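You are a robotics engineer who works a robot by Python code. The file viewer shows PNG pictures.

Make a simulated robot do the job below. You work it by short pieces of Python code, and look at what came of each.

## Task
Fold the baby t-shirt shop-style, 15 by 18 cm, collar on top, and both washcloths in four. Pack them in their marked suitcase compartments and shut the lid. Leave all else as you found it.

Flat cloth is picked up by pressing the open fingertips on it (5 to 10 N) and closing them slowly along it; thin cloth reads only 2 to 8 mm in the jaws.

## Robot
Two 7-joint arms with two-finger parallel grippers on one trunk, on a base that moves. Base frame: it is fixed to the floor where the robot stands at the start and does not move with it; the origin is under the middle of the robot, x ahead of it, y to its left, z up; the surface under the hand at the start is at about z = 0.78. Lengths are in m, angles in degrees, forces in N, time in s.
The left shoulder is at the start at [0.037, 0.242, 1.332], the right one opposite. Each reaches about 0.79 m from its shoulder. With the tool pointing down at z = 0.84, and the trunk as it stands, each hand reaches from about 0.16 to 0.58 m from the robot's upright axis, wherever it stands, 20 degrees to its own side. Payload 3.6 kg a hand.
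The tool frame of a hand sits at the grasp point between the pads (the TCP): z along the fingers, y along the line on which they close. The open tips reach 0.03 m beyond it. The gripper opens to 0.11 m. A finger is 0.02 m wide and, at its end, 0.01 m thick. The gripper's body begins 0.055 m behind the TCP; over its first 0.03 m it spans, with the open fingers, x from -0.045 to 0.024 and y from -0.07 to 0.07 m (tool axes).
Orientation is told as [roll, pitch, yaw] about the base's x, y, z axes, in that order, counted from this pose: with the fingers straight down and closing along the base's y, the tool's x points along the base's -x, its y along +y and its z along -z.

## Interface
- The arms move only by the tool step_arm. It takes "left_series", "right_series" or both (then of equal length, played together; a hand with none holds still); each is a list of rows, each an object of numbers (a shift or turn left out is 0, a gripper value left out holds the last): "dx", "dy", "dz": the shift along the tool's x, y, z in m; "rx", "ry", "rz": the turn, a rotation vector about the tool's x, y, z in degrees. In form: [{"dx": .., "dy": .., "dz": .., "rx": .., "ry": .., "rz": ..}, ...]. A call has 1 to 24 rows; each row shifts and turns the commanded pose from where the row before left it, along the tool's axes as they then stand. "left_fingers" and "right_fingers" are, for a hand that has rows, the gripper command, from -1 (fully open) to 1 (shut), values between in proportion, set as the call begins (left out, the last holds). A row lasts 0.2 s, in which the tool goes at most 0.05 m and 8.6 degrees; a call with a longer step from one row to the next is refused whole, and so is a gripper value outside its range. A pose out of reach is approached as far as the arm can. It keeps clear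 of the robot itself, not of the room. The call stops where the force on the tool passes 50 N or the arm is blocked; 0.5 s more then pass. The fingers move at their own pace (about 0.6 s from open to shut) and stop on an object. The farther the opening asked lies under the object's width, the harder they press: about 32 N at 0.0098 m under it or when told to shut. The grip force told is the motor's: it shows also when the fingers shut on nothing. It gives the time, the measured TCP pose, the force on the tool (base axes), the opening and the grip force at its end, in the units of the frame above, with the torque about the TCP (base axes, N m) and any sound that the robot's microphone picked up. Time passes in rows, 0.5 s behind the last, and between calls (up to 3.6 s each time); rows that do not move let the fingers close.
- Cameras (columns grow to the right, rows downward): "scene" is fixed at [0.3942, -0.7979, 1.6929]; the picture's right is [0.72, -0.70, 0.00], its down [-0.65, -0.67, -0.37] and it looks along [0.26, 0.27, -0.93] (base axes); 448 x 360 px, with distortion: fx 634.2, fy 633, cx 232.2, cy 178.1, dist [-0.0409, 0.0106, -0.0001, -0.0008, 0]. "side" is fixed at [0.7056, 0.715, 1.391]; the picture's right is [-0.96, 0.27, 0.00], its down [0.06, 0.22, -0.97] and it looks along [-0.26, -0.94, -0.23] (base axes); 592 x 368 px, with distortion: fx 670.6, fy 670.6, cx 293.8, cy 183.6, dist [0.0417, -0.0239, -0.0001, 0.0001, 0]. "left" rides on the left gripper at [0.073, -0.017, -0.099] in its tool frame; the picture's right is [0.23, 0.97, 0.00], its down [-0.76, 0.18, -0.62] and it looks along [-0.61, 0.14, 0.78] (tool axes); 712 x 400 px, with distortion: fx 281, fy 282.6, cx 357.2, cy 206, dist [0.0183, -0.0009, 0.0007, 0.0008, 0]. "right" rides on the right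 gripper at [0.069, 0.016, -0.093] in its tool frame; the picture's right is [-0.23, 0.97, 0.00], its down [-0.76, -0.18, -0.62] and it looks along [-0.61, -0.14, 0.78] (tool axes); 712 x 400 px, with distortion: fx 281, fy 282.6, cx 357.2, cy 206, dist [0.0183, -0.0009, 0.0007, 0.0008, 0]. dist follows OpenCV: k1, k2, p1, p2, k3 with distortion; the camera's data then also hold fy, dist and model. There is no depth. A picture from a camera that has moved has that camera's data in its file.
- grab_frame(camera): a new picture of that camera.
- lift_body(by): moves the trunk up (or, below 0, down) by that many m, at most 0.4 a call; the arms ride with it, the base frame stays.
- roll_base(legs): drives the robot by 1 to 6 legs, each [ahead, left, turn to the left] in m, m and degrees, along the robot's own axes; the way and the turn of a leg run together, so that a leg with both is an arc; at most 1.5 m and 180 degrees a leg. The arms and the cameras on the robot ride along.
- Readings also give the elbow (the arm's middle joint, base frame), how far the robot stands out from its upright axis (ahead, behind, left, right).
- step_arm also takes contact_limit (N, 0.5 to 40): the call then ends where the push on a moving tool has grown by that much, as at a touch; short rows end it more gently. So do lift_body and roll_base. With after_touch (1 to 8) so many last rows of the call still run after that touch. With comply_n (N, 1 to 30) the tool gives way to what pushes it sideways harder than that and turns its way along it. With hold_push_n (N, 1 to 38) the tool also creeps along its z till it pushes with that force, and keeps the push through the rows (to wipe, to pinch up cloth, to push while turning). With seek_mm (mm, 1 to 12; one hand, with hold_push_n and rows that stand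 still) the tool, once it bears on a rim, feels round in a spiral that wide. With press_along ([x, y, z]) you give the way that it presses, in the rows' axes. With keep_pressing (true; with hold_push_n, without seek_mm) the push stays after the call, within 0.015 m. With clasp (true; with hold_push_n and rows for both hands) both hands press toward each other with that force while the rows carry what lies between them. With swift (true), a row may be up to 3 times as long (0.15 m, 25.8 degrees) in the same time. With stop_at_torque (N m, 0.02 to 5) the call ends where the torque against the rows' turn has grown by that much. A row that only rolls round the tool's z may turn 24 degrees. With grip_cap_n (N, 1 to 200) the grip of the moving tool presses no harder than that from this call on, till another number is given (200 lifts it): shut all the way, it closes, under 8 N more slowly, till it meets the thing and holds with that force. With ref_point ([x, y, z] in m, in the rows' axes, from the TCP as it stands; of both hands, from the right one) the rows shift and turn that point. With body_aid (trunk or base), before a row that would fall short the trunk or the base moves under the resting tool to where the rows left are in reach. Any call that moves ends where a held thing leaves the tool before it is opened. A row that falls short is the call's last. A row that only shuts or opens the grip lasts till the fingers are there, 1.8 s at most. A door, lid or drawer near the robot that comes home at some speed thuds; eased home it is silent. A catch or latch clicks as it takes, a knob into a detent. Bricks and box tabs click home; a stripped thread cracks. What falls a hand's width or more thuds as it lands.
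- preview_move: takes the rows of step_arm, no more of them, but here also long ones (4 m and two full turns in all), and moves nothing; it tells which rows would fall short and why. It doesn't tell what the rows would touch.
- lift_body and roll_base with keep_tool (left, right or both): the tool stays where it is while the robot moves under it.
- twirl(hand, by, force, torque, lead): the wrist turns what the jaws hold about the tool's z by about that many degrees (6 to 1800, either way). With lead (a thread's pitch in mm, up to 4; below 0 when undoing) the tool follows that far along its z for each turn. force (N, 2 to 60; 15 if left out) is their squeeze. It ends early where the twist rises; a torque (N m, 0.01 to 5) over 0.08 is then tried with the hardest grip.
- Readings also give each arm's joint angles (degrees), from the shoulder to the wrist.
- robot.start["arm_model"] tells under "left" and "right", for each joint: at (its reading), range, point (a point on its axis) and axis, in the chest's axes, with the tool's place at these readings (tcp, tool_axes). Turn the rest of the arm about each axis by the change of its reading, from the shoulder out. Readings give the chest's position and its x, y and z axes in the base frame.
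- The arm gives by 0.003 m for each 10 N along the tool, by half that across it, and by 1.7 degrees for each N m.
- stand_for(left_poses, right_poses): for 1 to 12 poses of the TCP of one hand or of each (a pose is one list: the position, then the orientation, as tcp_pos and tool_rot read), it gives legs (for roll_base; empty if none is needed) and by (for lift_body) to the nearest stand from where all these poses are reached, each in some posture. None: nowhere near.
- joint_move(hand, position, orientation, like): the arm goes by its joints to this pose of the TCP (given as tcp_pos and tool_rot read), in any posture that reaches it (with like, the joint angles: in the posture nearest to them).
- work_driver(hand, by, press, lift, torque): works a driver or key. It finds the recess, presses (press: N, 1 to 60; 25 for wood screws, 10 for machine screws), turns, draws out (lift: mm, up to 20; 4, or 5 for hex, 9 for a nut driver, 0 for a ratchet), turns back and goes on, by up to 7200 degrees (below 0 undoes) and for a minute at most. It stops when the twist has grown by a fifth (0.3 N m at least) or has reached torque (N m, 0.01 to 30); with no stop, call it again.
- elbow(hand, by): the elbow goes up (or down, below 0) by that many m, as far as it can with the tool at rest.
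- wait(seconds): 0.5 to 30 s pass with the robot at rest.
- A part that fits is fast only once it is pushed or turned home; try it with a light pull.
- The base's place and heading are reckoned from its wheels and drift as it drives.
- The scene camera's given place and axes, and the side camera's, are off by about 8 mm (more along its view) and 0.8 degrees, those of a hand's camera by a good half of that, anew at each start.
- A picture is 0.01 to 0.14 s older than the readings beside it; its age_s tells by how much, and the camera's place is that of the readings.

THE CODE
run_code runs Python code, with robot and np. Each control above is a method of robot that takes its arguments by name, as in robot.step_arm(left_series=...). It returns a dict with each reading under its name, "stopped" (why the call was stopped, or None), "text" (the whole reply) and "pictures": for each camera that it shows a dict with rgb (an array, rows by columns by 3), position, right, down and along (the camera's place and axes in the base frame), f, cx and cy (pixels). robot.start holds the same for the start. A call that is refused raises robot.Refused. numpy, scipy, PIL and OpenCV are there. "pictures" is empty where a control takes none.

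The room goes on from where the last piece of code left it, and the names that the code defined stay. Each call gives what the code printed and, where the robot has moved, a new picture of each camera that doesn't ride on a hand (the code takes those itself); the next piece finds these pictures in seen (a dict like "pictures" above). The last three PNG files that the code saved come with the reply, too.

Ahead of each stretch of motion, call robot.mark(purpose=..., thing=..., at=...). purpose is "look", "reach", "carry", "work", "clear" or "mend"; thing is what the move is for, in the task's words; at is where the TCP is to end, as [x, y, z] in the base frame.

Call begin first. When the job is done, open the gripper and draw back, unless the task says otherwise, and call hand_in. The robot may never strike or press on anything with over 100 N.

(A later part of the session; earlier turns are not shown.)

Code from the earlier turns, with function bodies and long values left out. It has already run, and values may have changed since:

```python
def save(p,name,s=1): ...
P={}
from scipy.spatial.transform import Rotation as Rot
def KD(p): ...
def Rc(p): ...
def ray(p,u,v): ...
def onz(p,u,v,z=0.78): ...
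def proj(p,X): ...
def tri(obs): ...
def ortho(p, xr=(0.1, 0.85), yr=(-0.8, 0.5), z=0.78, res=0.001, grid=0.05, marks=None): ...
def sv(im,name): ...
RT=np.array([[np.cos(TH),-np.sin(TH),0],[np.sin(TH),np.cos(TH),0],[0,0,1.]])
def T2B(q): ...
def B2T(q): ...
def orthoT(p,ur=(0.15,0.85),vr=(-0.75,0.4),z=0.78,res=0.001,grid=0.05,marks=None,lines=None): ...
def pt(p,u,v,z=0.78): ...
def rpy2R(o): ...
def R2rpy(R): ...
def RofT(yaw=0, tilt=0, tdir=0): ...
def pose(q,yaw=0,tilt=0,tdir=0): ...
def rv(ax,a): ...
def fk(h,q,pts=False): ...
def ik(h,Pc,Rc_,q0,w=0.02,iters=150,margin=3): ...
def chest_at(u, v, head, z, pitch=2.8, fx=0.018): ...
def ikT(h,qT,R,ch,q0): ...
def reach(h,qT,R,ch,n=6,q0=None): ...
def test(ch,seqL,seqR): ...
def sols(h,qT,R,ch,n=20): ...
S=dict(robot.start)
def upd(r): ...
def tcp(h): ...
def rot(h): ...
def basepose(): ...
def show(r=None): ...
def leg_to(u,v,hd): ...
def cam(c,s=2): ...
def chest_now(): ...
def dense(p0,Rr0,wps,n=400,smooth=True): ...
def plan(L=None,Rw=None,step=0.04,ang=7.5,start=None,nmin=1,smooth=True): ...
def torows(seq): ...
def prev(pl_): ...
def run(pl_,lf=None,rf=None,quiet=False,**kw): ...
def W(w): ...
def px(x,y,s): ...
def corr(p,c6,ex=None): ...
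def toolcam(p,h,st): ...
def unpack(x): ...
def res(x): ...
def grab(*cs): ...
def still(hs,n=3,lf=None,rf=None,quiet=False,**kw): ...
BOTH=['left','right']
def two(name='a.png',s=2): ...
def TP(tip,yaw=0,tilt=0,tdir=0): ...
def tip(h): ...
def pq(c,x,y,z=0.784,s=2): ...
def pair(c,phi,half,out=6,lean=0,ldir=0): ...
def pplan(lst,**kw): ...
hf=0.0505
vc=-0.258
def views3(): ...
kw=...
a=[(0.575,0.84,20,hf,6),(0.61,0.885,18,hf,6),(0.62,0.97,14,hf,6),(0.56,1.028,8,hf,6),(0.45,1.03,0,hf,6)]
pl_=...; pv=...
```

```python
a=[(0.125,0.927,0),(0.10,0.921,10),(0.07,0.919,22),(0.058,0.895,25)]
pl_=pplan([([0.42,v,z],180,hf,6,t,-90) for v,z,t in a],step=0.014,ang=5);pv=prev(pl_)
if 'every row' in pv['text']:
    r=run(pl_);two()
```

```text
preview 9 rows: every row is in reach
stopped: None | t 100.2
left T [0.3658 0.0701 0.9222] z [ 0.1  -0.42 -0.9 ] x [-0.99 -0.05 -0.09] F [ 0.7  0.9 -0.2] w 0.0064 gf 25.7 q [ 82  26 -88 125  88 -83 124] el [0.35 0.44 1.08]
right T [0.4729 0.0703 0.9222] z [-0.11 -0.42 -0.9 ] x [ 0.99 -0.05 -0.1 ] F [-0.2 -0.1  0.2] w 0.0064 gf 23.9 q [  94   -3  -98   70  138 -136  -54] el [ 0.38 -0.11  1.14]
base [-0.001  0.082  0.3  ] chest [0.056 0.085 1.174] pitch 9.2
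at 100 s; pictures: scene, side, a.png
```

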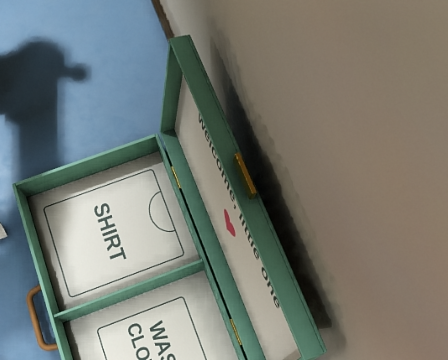

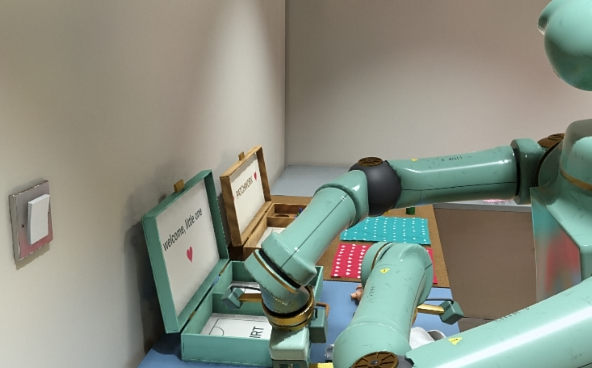

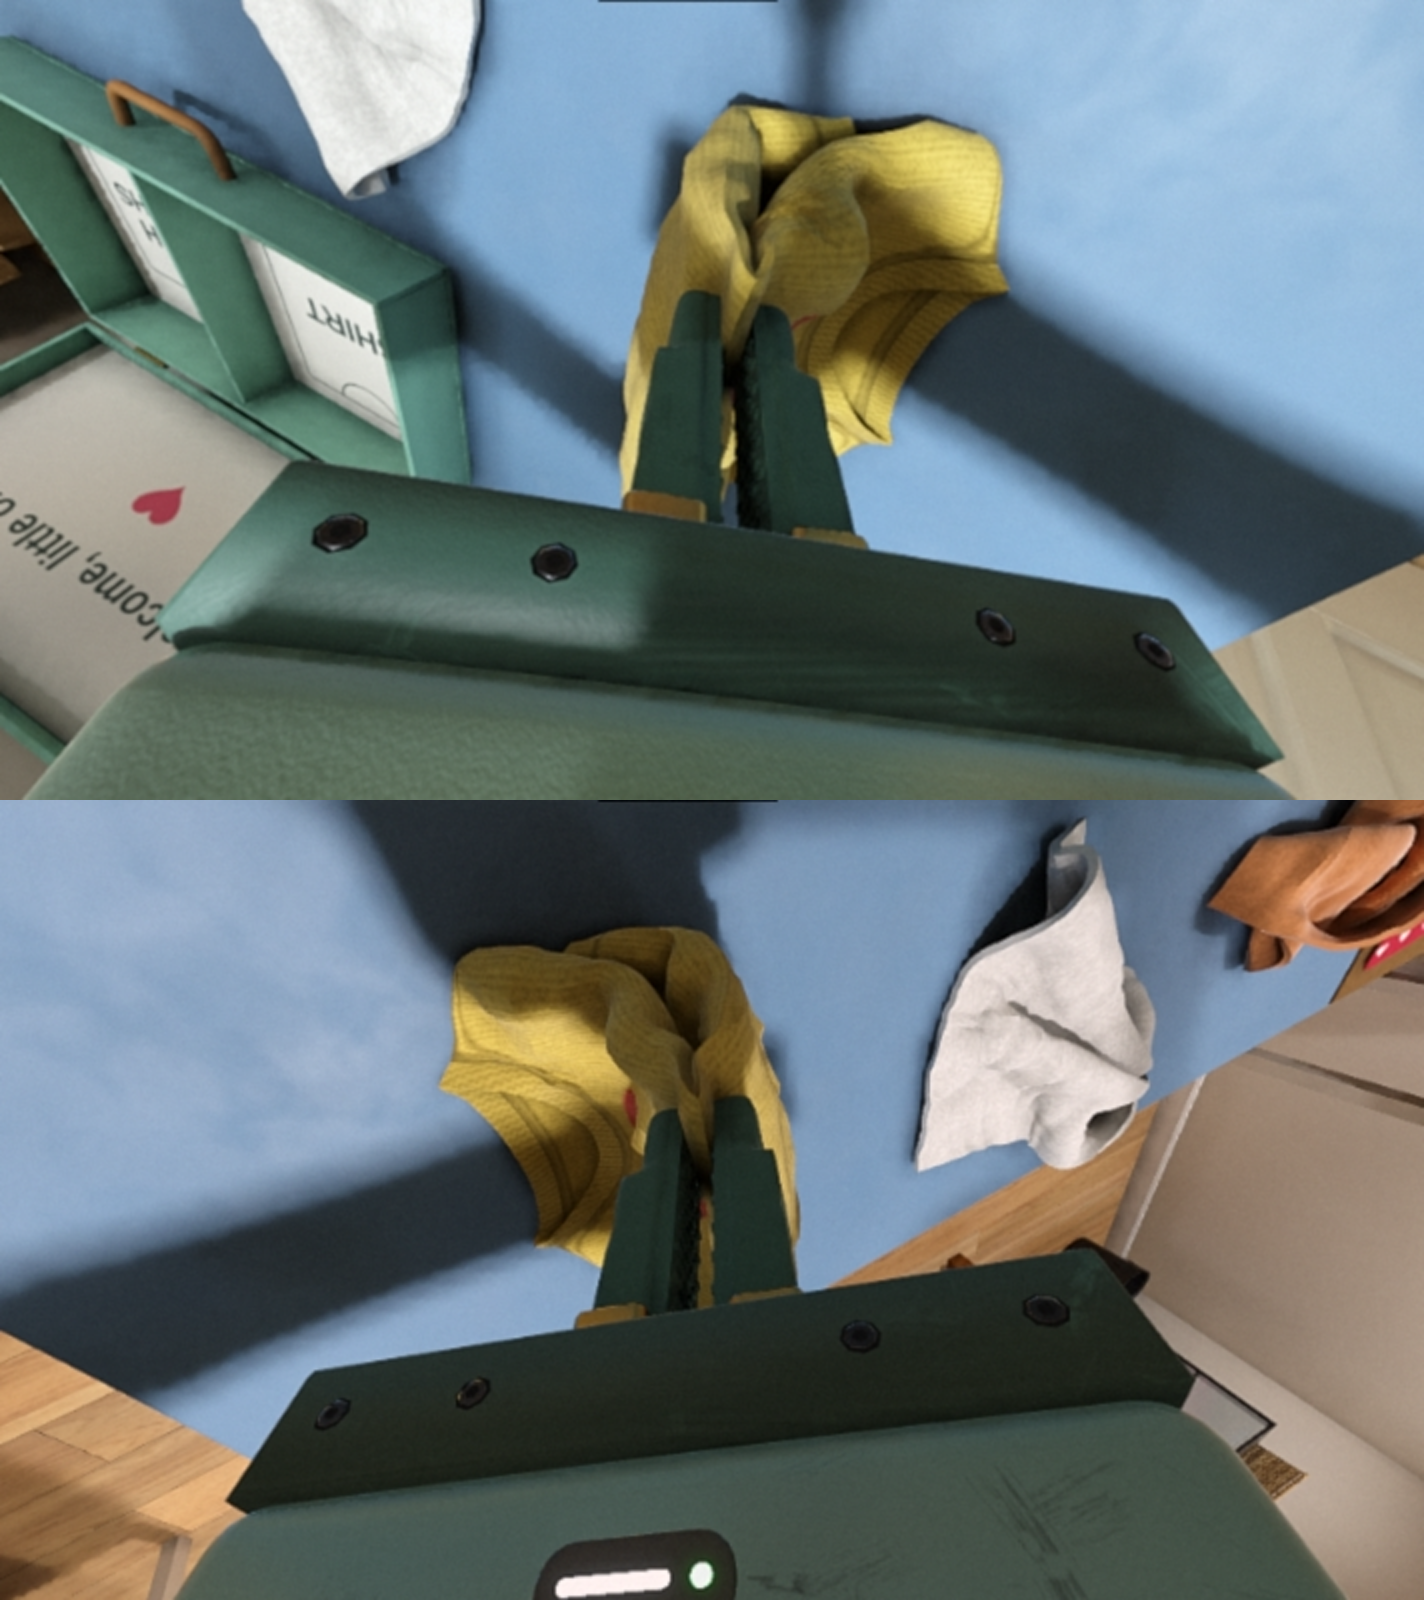

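```python
show()
grab('left','right')
kw=dict(ur=(0.28,0.56),vr=(-0.08,0.24),res=0.0005,grid=0.02,z=0.79)
sv(np.hstack([orthoT(P['left'],**kw),orthoT(P['right'],**kw)]),'a.png')
print('collar tip near',B2T(tri([(P['left'],*px(1008,291,2)),(P['right'],*px(536,446,2))])[0]))
print('collar tip far',B2T(tri([(P['left'],*px(891,444,2)),(P['right'],*px(440,286,2))])[0]))
print('hem near',pq('left',853,120,0.785),'hem far',pq('right',565,148,0.785))
```

```text
left T [0.3658 0.0701 0.9222] z [ 0.1  -0.42 -0.9 ] x [-0.99 -0.05 -0.09] F [ 0.7  0.9 -0.2] w 0.0064 gf 25.7 q [ 82  26 -88 125  88 -83 124] el [0.35 0.44 1.08]
right T [0.4729 0.0703 0.9222] z [-0.11 -0.42 -0.9 ] x [ 0.99 -0.05 -0.1 ] F [-0.2 -0.1  0.2] w 0.0064 gf 23.9 q [  94   -3  -98   70  138 -136  -54] el [ 0.38 -0.11  1.14]
base [-0.001  0.082  0.3  ] chest [0.056 0.085 1.174] pitch 9.2
collar tip near [0.37449    0.13061889 0.7867698 ]
collar tip far [0.46720219 0.12658167 0.7847983 ]
hem near [0.341  0.0495 0.785 ] hem far [0.4958 0.0611 0.785 ]
at 100 s; pictures: a.png
```

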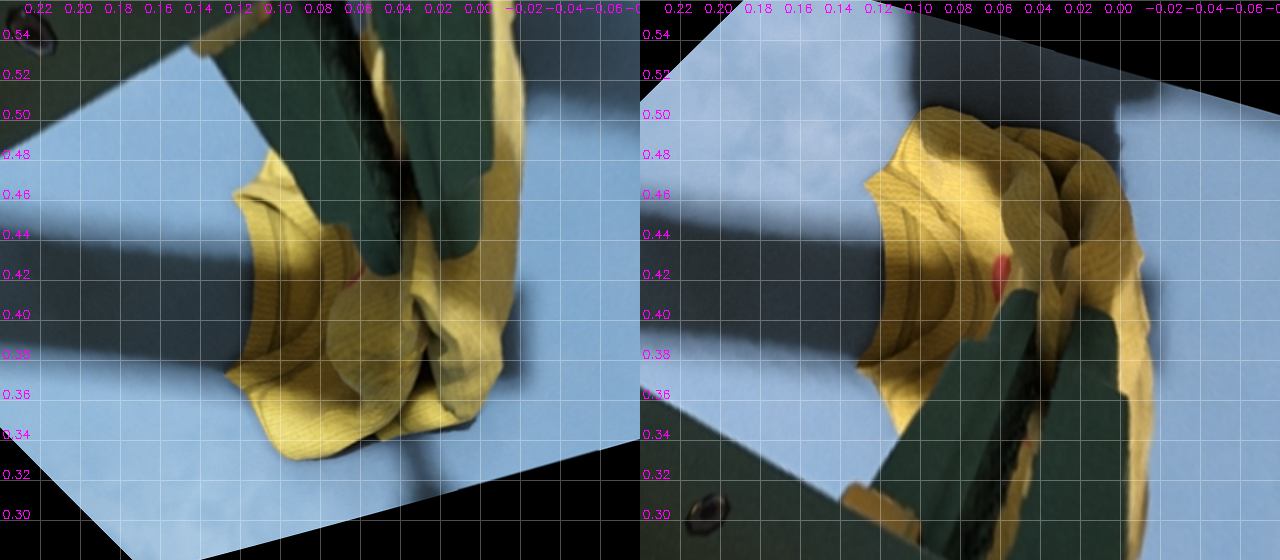

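```python
a=[(0.03,0.868,12),(0.0,0.838,4),(-0.03,0.815,0)]
pl_=pplan([([0.42,v,z],180,hf,6,t,-90) for v,z,t in a],step=0.016,ang=6);pv=prev(pl_)
if 'every row' in pv['text']:
    r=run(pl_,quiet=True)
    r=still(BOTH,1,lf=W(0.035),rf=W(0.035),quiet=True)
    Lw=[TP([0.368,-0.032,0.86],0,6,0),TP([0.35,0.06,0.90],-30,3,0),TP([0.345,0.11,0.90],-60,0,0)]
    Rw=[TP([0.473,-0.032,0.86],180,6,180),TP([0.485,0.02,0.90],180,8,180),TP([0.495,0.05,0.90],180,10,180)]
    pl_=plan(Lw,Rw,step=0.03,ang=8);pv=prev(pl_)
    if 'every row' in pv['text']:
        r=run(pl_)
    two('b.png')
    kw=dict(ur=(0.28,0.56),vr=(-0.12,0.2),res=0.0005,grid=0.02,z=0.795)
    sv(np.hstack([orthoT(P['left'],**kw),orthoT(P['right'],**kw)]),'a.png')
```

```text
preview 8 rows: every row is in reach
preview 10 rows: every row is in reach
stopped: None | t 106.4
left T [0.3444 0.1094 0.9299] z [ 0. -0. -1.] x [-0.5   0.86 -0.  ] F [ 0.1  0.4 -0.2] w 0.0354 gf 0.0 q [  89   18  -90  121  116 -113   79] el [0.38 0.4  1.12]
right T [0.5005 0.0499 0.9299] z [-0.17  0.   -0.99] x [ 0.99 -0.01 -0.17] F [-0.1  0.1  0. ] w 0.0344 gf 0.1 q [  84   12  -77   78  126 -124  -72] el [ 0.38 -0.19  1.1 ]
base [-0.001  0.082  0.3  ] chest [0.056 0.084 1.173] pitch 9.2
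at 106 s; pictures: scene, side, b.png, a.png
```

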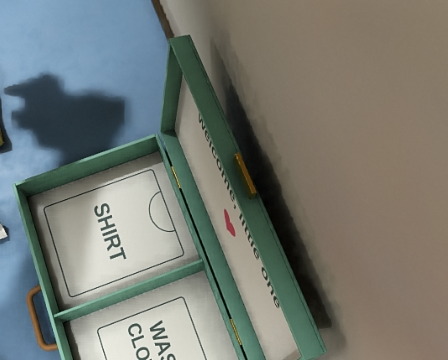

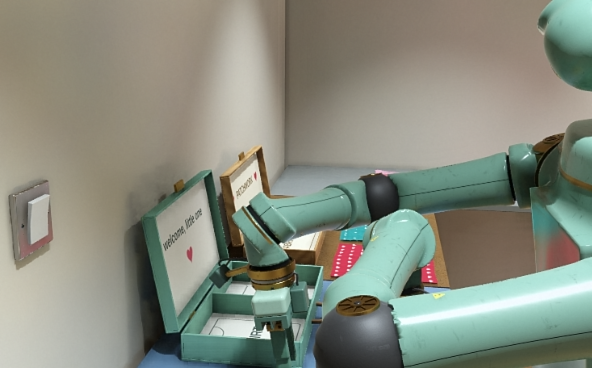

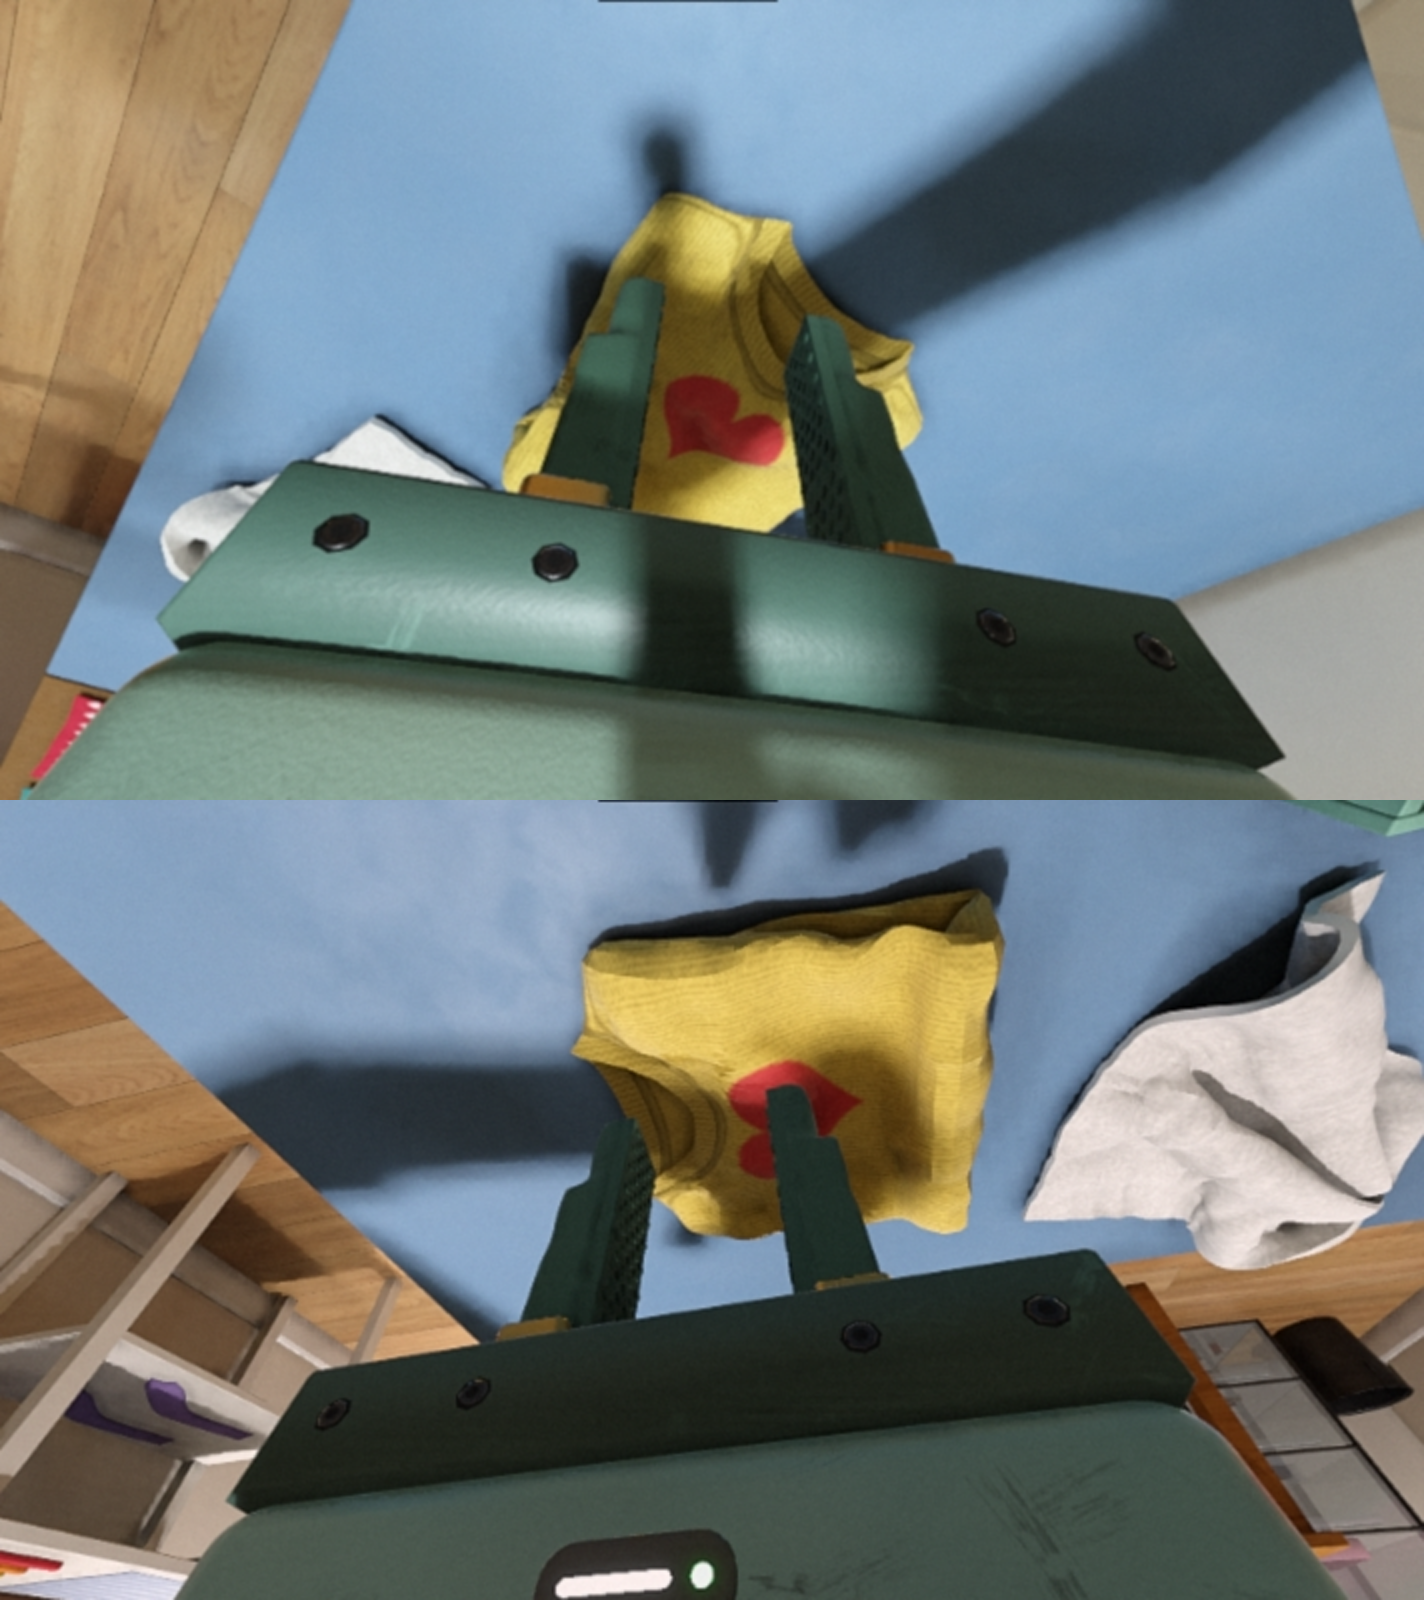

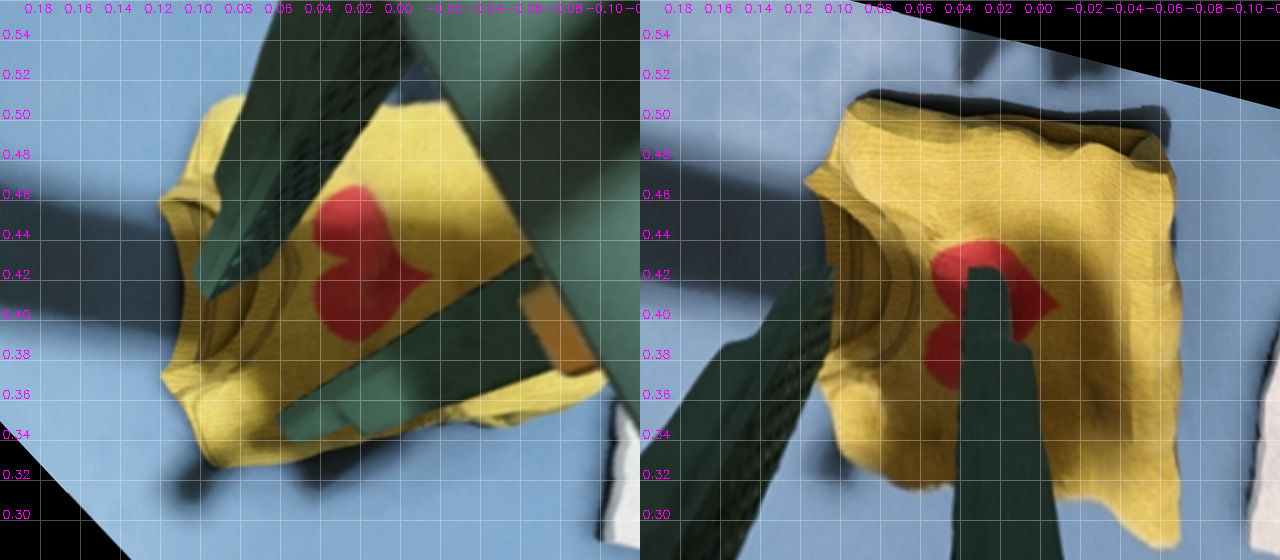

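```python
def pinch(hs,f=8,n=6,close=6,cap=30):
    r=still(hs,n,hold_push_n=f,quiet=True)
    for k in range(3):
        if min(S[h+'_contact_force'][2] for h in hs)>0.62*f:break
        r=still(hs,3,hold_push_n=f,quiet=True)
    print('pressed',[(h,tip(h).round(4),S[h+'_contact_force'][2]) for h in hs])
    return still(hs,close,lf=1 if 'left' in hs else None,rf=1 if 'right' in hs else None,hold_push_n=f,grip_cap_n=cap)
robot.mark(purpose='mend',thing='baby t-shirt',at=list(T2B([0.346,0.082,0.815])))
pl_=plan([TP([0.343,0.085,0.84],-90),TP([0.346,0.082,0.797],-90)],[TP([0.494,0.076,0.84],180,8,180),TP([0.49,0.079,0.797],180,8,180)],step=0.03,ang=8);pv=prev(pl_)
if 'every row' in pv['text']:
    r=run(pl_,lf=W(0.04),rf=W(0.04),quiet=True)
    r=pinch(BOTH);two()
```

```text
preview 6 rows: every row is in reach
pressed [('left', array([0.3456, 0.0826, 0.7834]), 5.8), ('right', array([0.4872, 0.0795, 0.7857]), 6.3)]
stopped: None | t 112.1
left T [0.3463 0.0828 0.8131] z [ 0.  0. -1.] x [0. 1. 0.] F [0.9 0.1 6.6] w 0.004 gf 32.0 q [  67   14  -90  108   95 -113   41] el [0.34 0.37 1.01]
right T [0.4909 0.0793 0.8133] z [-0.14  0.   -0.99] x [ 0.99  0.01 -0.14] F [-0.4  0.5  8.4] w 0.0042 gf 32.4 q [  71    5  -77   68  104 -112  -84] el [ 0.35 -0.16  1.03]
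base [-0.001  0.082  0.3  ] chest [0.056 0.084 1.173] pitch 9.2
at 112 s; pictures: scene, side, a.png
```

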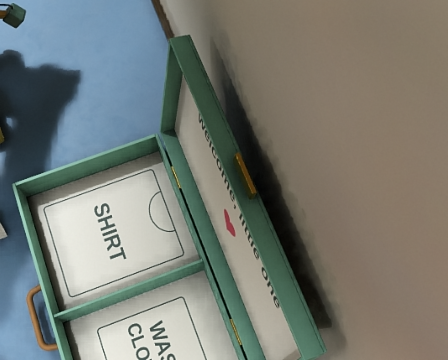

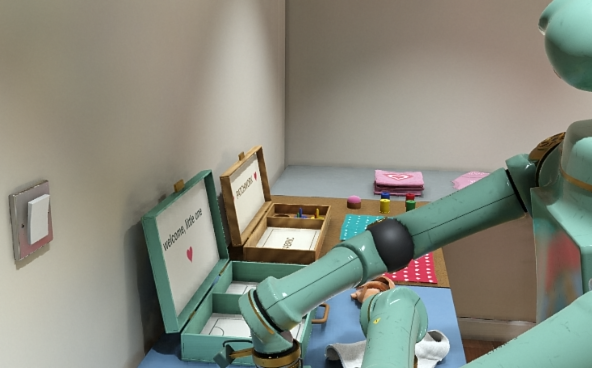

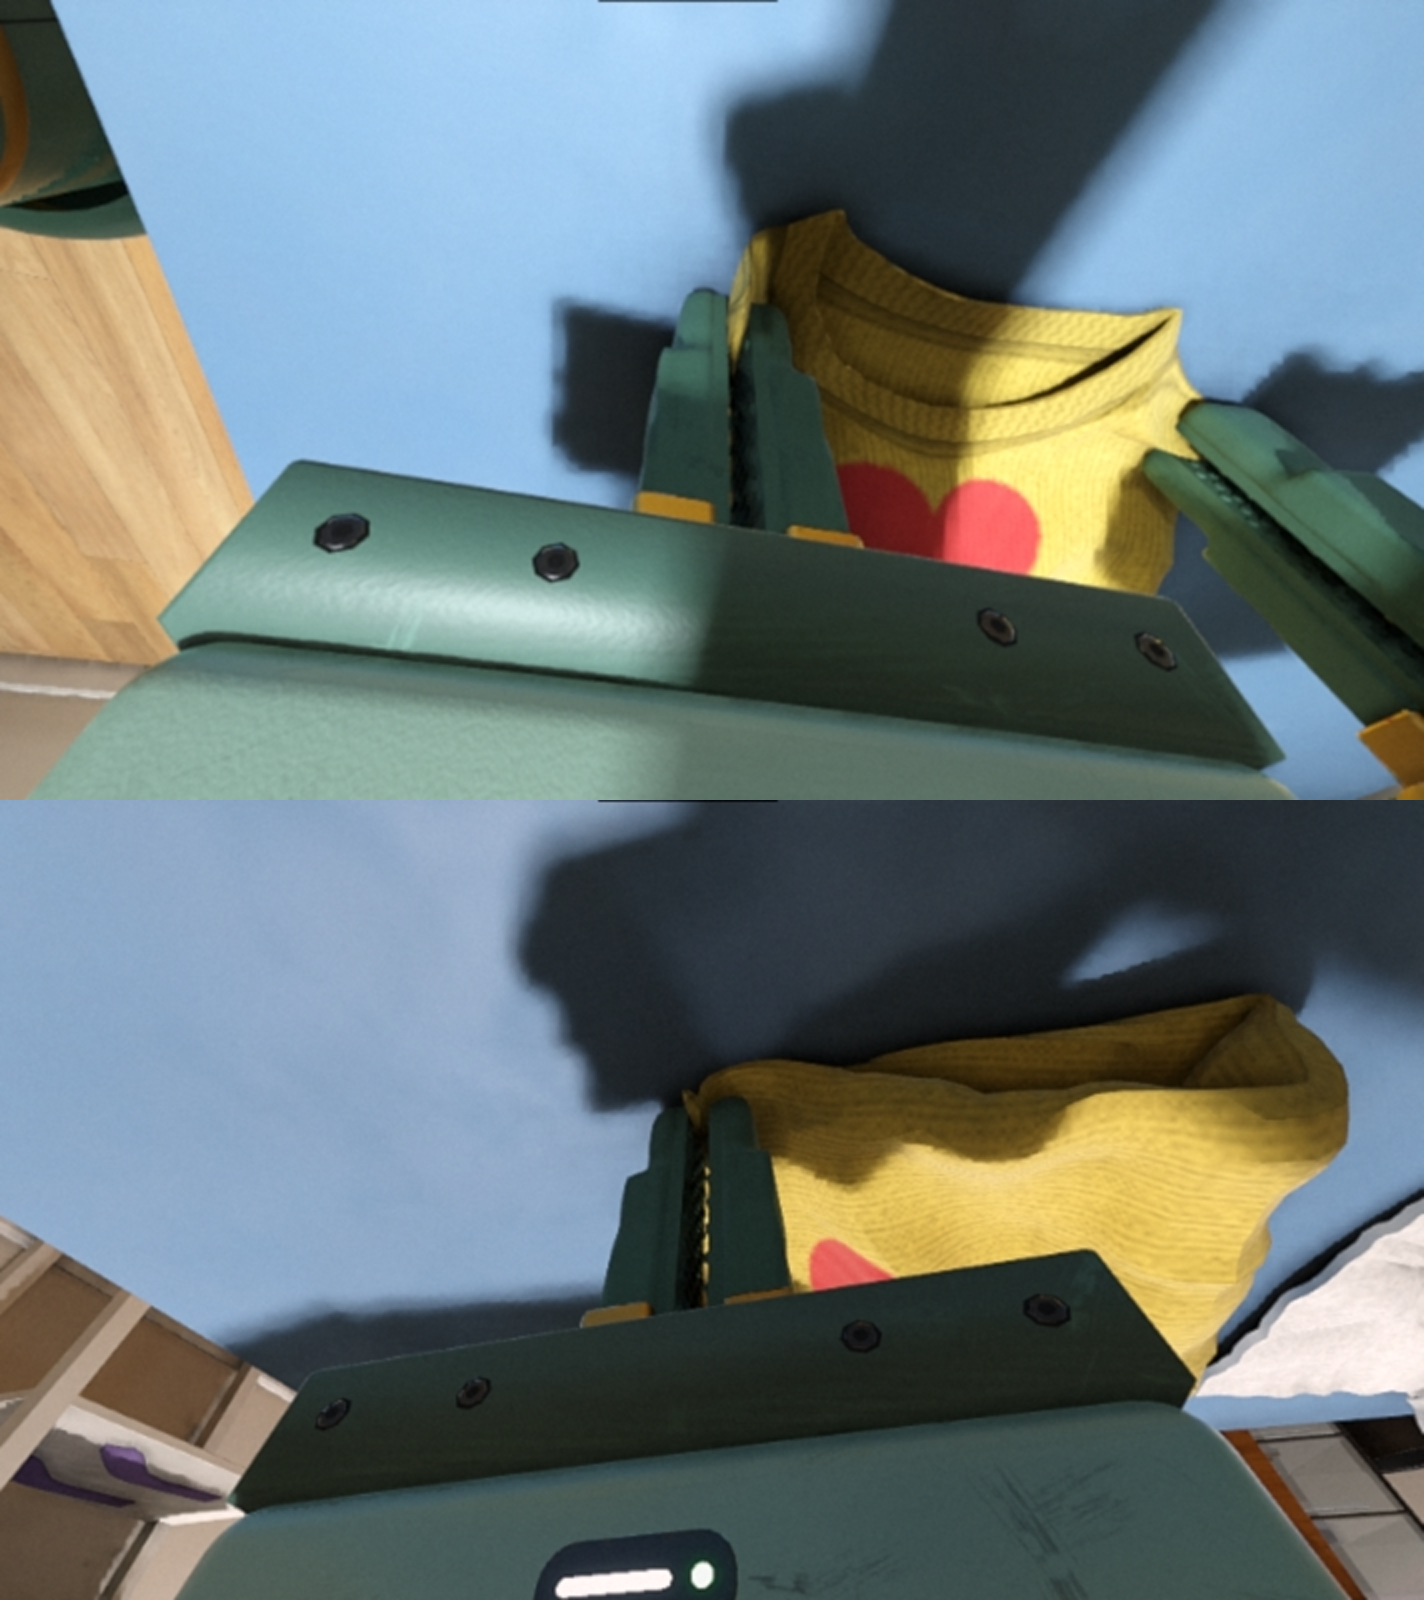

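```python
def lean(R_,ang,ldir):
    ax=np.array([np.sin(np.radians(ldir)),-np.cos(np.radians(ldir)),0])
    return RT@Rot.from_rotvec(ax*np.radians(ang)).as_matrix()@RT.T@R_
def TR(tip_,R_): return (np.array(tip_,float)-0.03*B2T(R_[:,2]),R_)
RL,RR=RofT(-90),RofT(180,8,180)
a=[(0.065,0.86,0),(0.01,0.97,4),(-0.035,1.06,9),(-0.055,1.115,12)]
pl_=plan([TR([0.348,v+0.003,z],lean(RL,t,-90)) for v,z,t in a],[TR([0.486,v,z],lean(RR,t,-90)) for v,z,t in a],step=0.028);pv=prev(pl_)
if 'every row' in pv['text']:
    r=run(pl_);two();grab('side');sv(cam('side',2),'b.png')
```

```text
preview 13 rows: right hand would fall short: row 13 (row 13: joint 5 at its end (1 is at the shoulder); short by 0.013 m and 1.0 degrees; another posture of the arm reaches the last pose; with body_aid the robot looks for a place from which the rows are in reach)
at 112 s; pictures: scene, side
```

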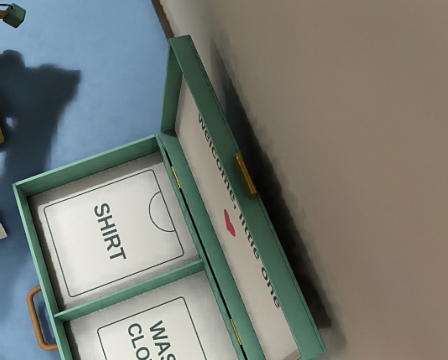

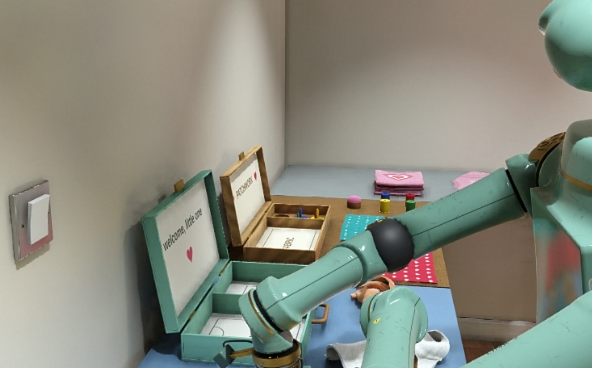

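```python
done=False
for (o1,l1) in [(2,4),(0,0),(-4,0),(-6,-6)]:
    Lw=[TR([0.348,v+0.003,z],lean(RL,t,-90)) for v,z,t in a]
    Rw=[TR([0.488,v,z],lean(RofT(180,8+(o1-8)*t/12,180),l1*t/12,-90)) for v,z,t in a]
    pl_=plan(Lw,Rw,step=0.028);pv=prev(pl_)
    if 'every row' in pv['text']:
        print(o1,l1);r=run(pl_);two();grab('side');sv(cam('side',2),'b.png');break
```

```text
preview 13 rows: every row is in reach
2 4
stopped: None | t 115.9
left T [ 0.3482 -0.0466  1.1409] z [-0.01 -0.2  -0.98] x [-0.    0.98 -0.2 ] F [ 0.6  0.2 -0.4] w 0.004 gf 32.4 q [ 108   -6  -70   92  139 -120   53] el [0.38 0.26 1.23]
right T [ 0.4873 -0.0513  1.1427] z [-0.04 -0.07 -1.  ] x [ 1.   -0.01 -0.03] F [-0.2  0.  -0.2] w 0.004 gf 32.1 q [ 118   28  -86   90  158 -136  -64] el [ 0.35 -0.28  1.27]
base [-0.001  0.082  0.3  ] chest [0.056 0.084 1.174] pitch 9.2
at 117 s; pictures: scene, side, a.png, b.png
```

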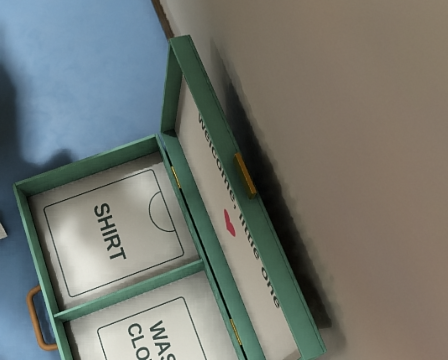

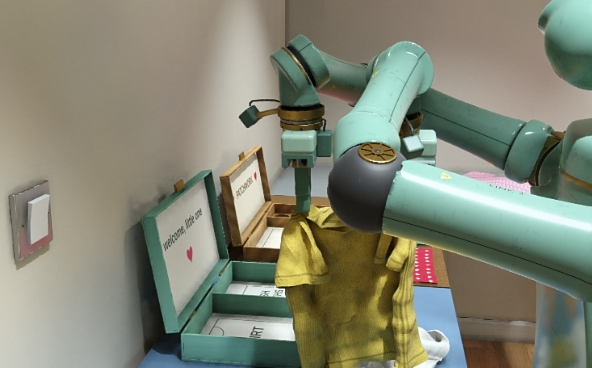

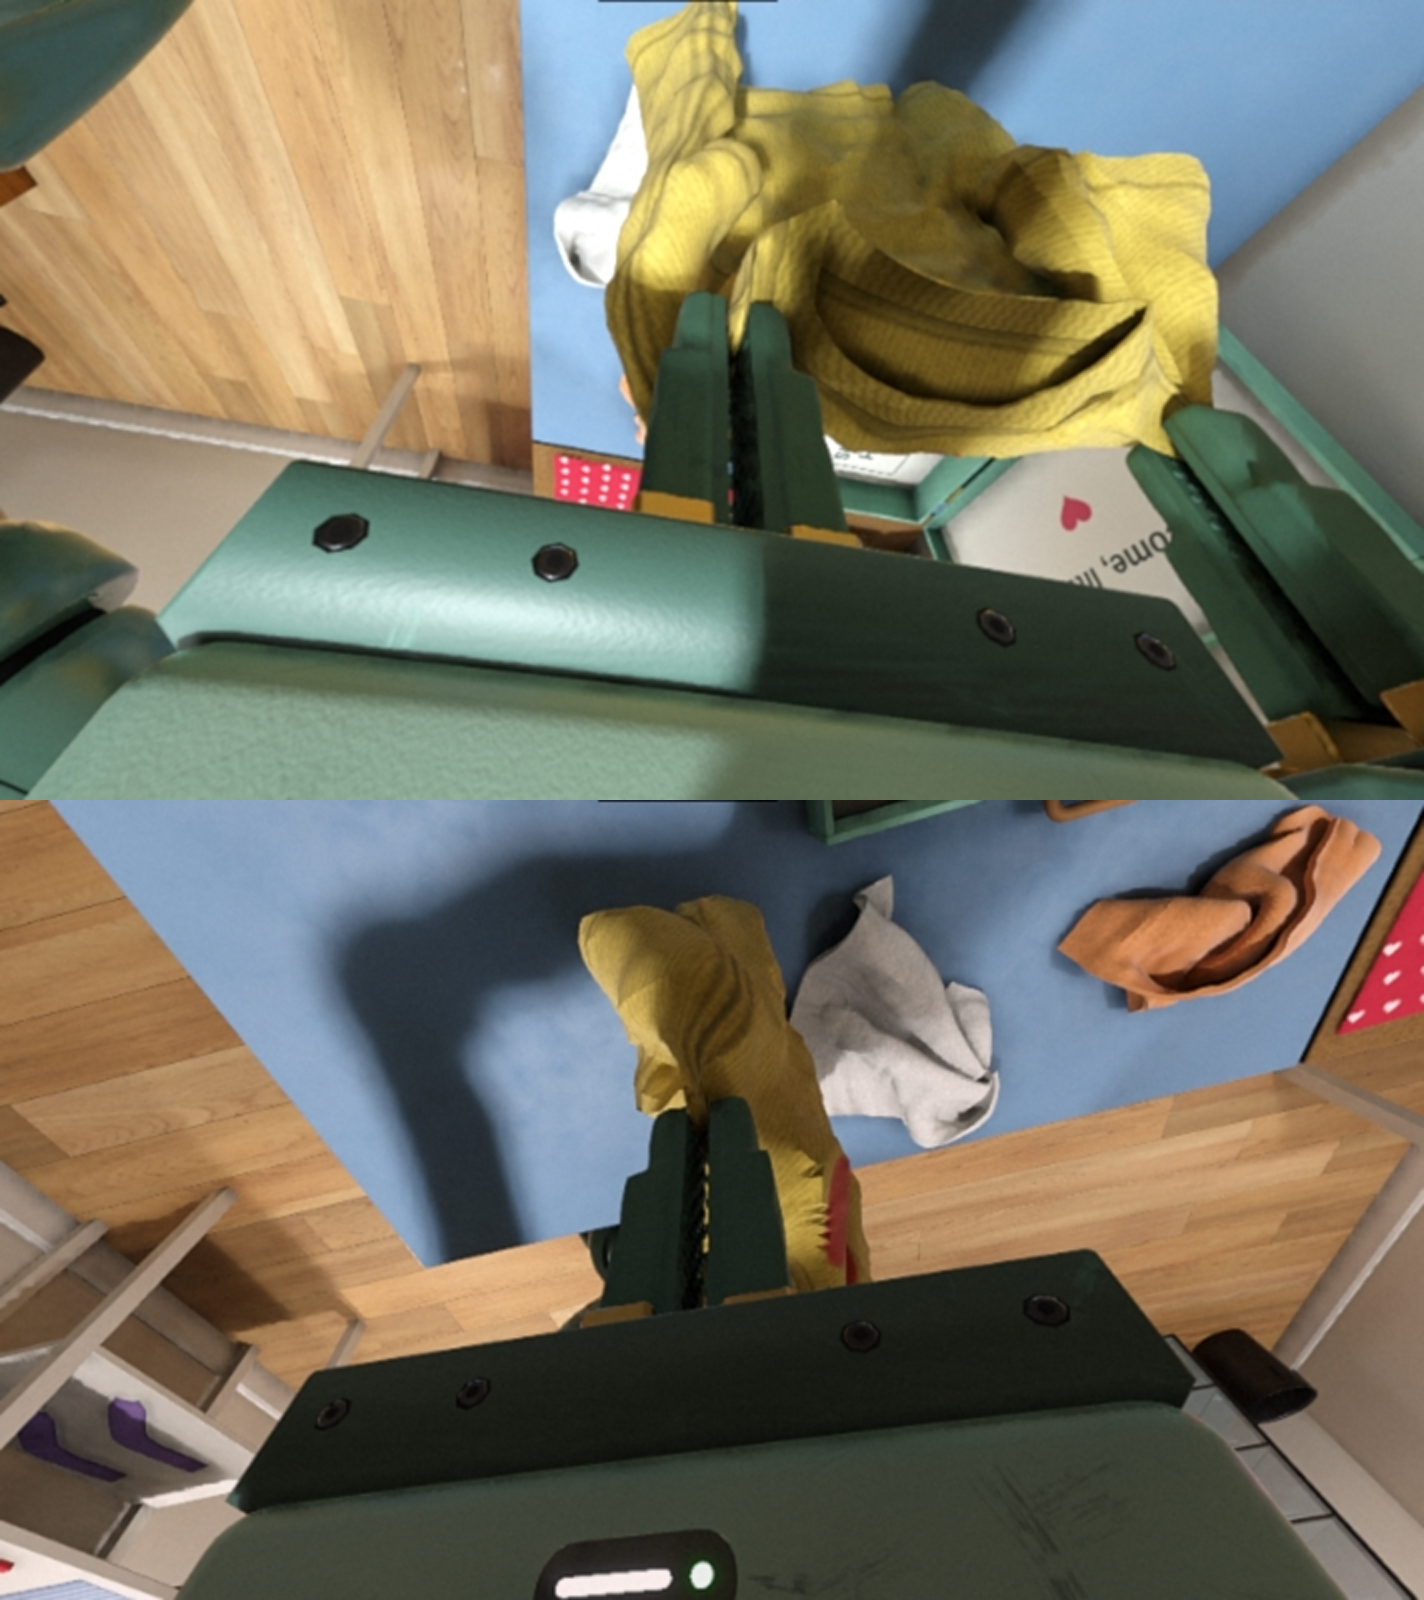

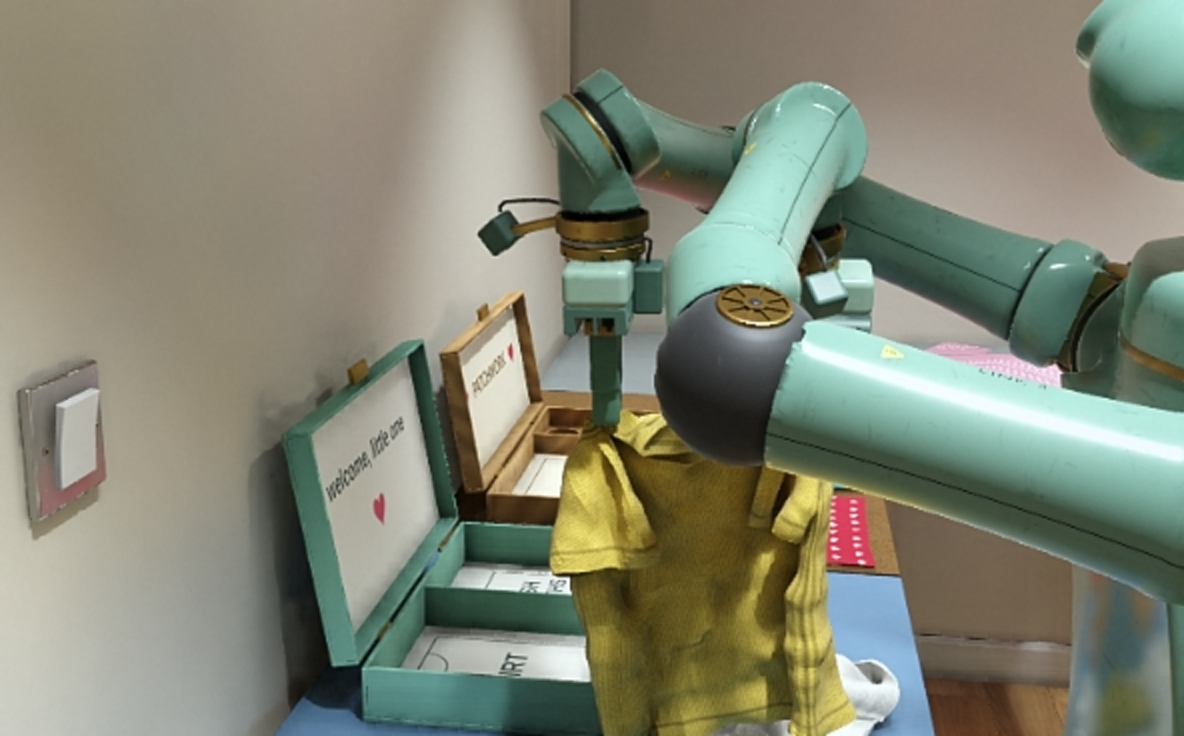

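```python
for vend,le in [(0.225,25),(0.21,25),(0.195,22)]:
    a=[(-0.04,1.085,-8),(0.02,1.02,0),(0.10,0.935,10),(vend-0.04,0.85,le-3),(vend,0.808,le)]
    Lw=[TR([0.345,v+0.003,z],lean(RL,t*0.3 if t>0 else t,90)) for v,z,t in a]
    Rw=[TR([0.484,v,z+0.004],lean(RofT(180,2,180),max(t,-3),90)) for v,z,t in a]
    pl_=plan(Lw,Rw,step=0.025);pv=prev(pl_)
    if 'every row' in pv['text']:
        print(vend);r=run(pl_);two();break
```

```text
preview 17 rows: every row is in reach
0.225
stopped: None | t 121.0
left T [0.3465 0.2234 0.8363] z [ 0.    0.12 -0.99] x [0.   0.99 0.12] F [ 0.6  0.4 -0.4] w 0.004 gf 32.0 q [  70   36  -89  125  102 -120   39] el [0.31 0.49 1.04]
right T [0.4859 0.2126 0.8392] z [-0.04  0.42 -0.91] x [ 1.    0.02 -0.03] F [-0.3  0.1  0.2] w 0.004 gf 31.8 q [ 67  -2 -73  68  92 -85 -94] el [ 0.34 -0.12  1.01]
base [-0.001  0.082  0.3  ] chest [0.057 0.085 1.173] pitch 9.3
at 121 s; pictures: scene, side, a.png
```

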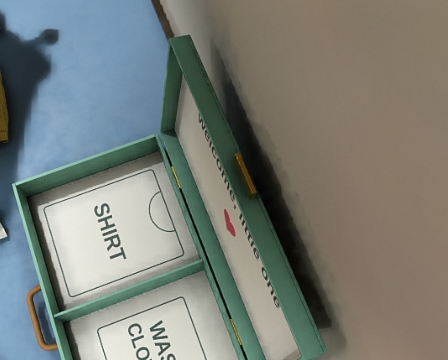

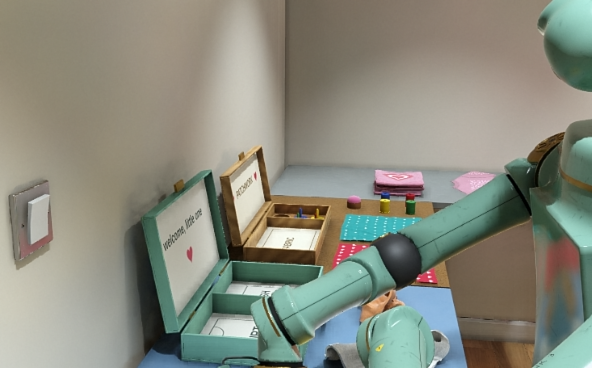

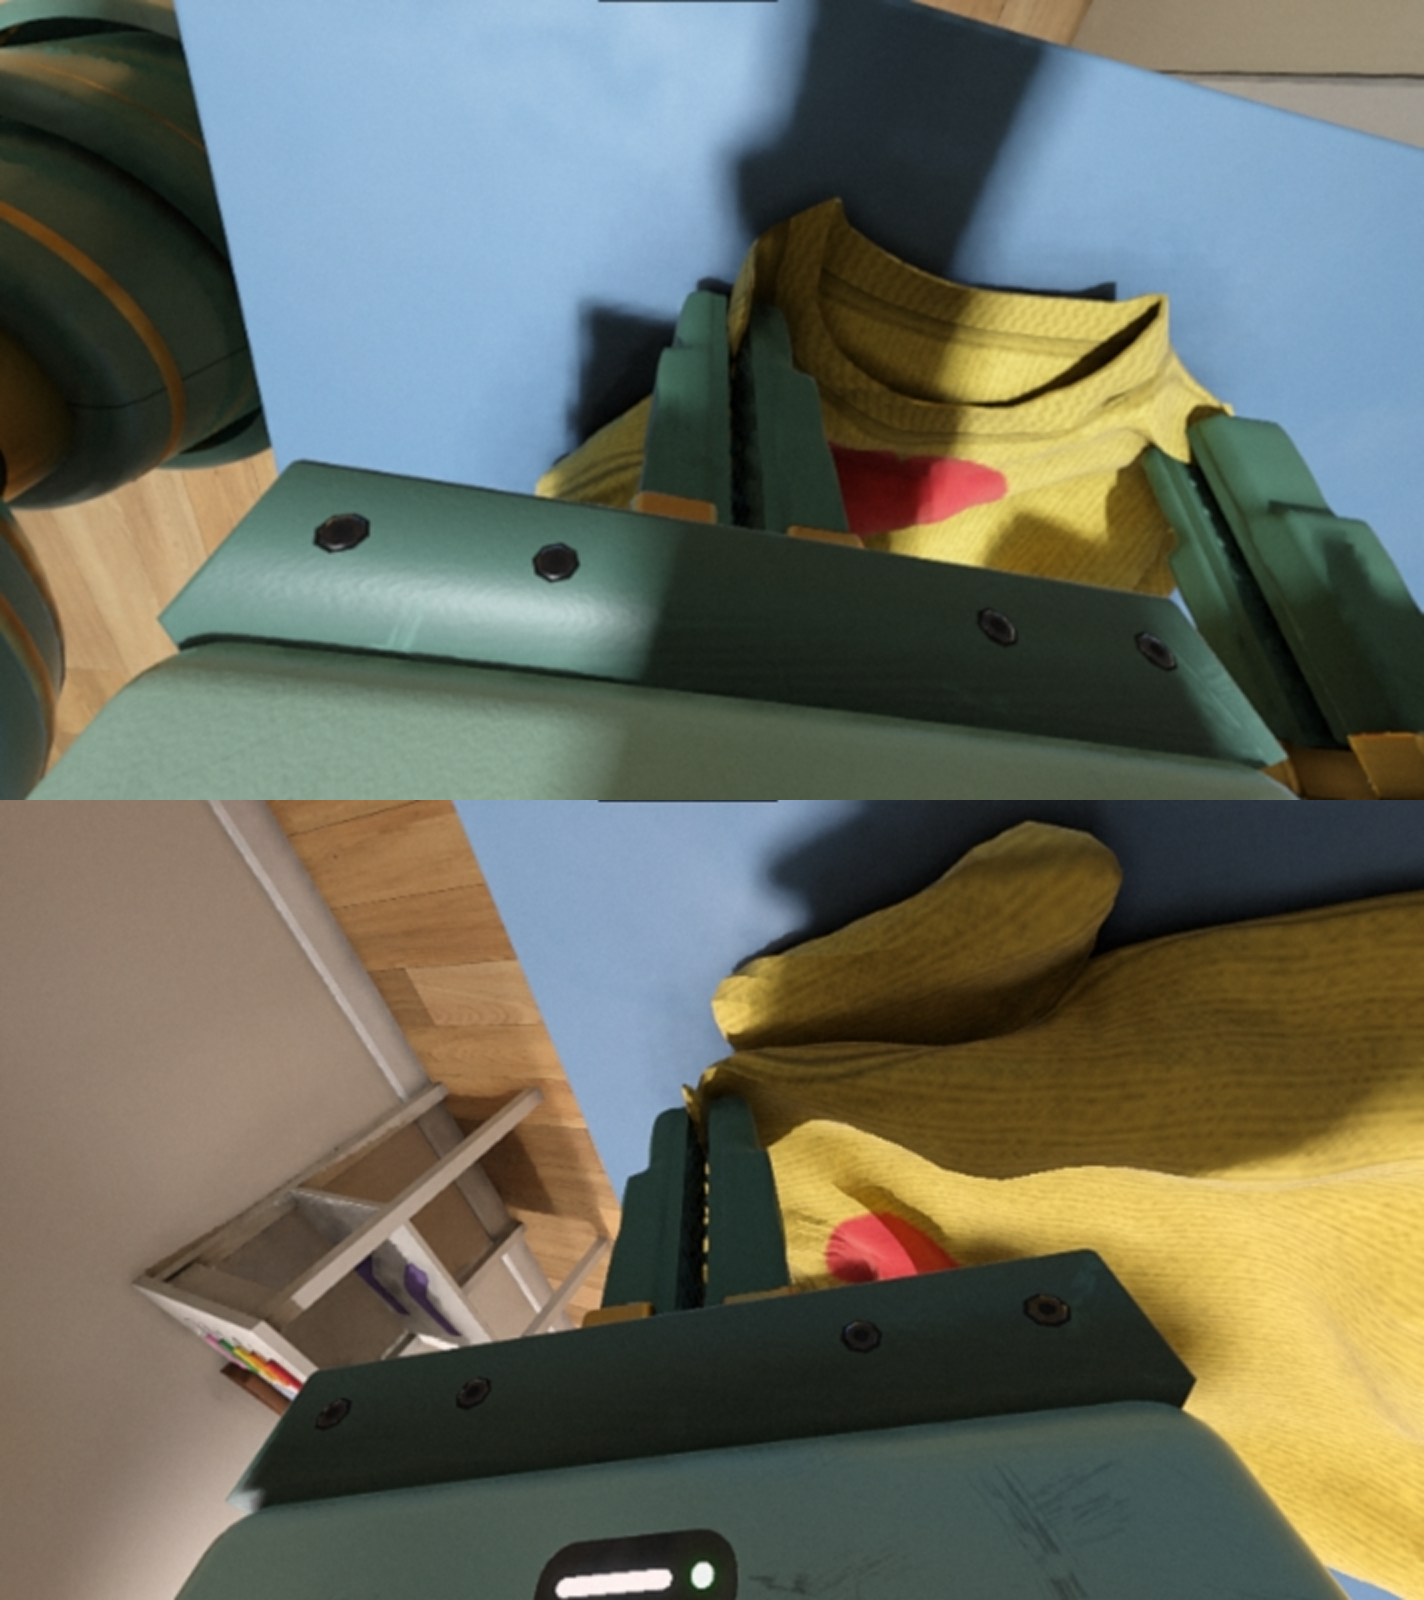

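```python
Rw=[TR([0.488,0.212,0.85],lean(RofT(180,2,180),20,90)),TP([0.48,0.08,0.92],155,0),TP([0.42,-0.04,0.95],110,0),TP([0.38,-0.07,0.95],90,0)]
pl_=plan(None,Rw,step=0.04,ang=8);pv=prev(pl_)
if 'every row' in pv['text']:
    r=still(['right'],1,rf=W(0.04),quiet=True)
    r=run(pl_)
    grab('right','scene');sv(cam('right',2),'b.png')
    kw=dict(ur=(0.22,0.62),vr=(-0.16,0.3),res=0.0005,grid=0.02,z=0.787)
    sv(orthoT(P['right'],**kw),'a.png')
```

```text
preview 14 rows: every row is in reach
stopped: None | t 124.9
left T [0.3462 0.2231 0.8363] z [ 0.    0.12 -0.99] x [0.   0.99 0.12] F [ 0.1  0.5 -0.3] w 0.004 gf 32.4 q [  70   36  -89  125  102 -120   39] el [0.31 0.49 1.04]
right T [ 0.3787 -0.0701  0.9797] z [ 0. -0. -1.] x [-0.01 -1.    0.  ] F [ 0.4 -0.1  0.1] w 0.04 gf 0.0 q [ 103   44  -95  128  124 -105   27] el [ 0.32 -0.35  1.19]
base [-0.001  0.082  0.3  ] chest [0.056 0.085 1.174] pitch 9.2
at 125 s; pictures: scene, side, b.png, a.png
```

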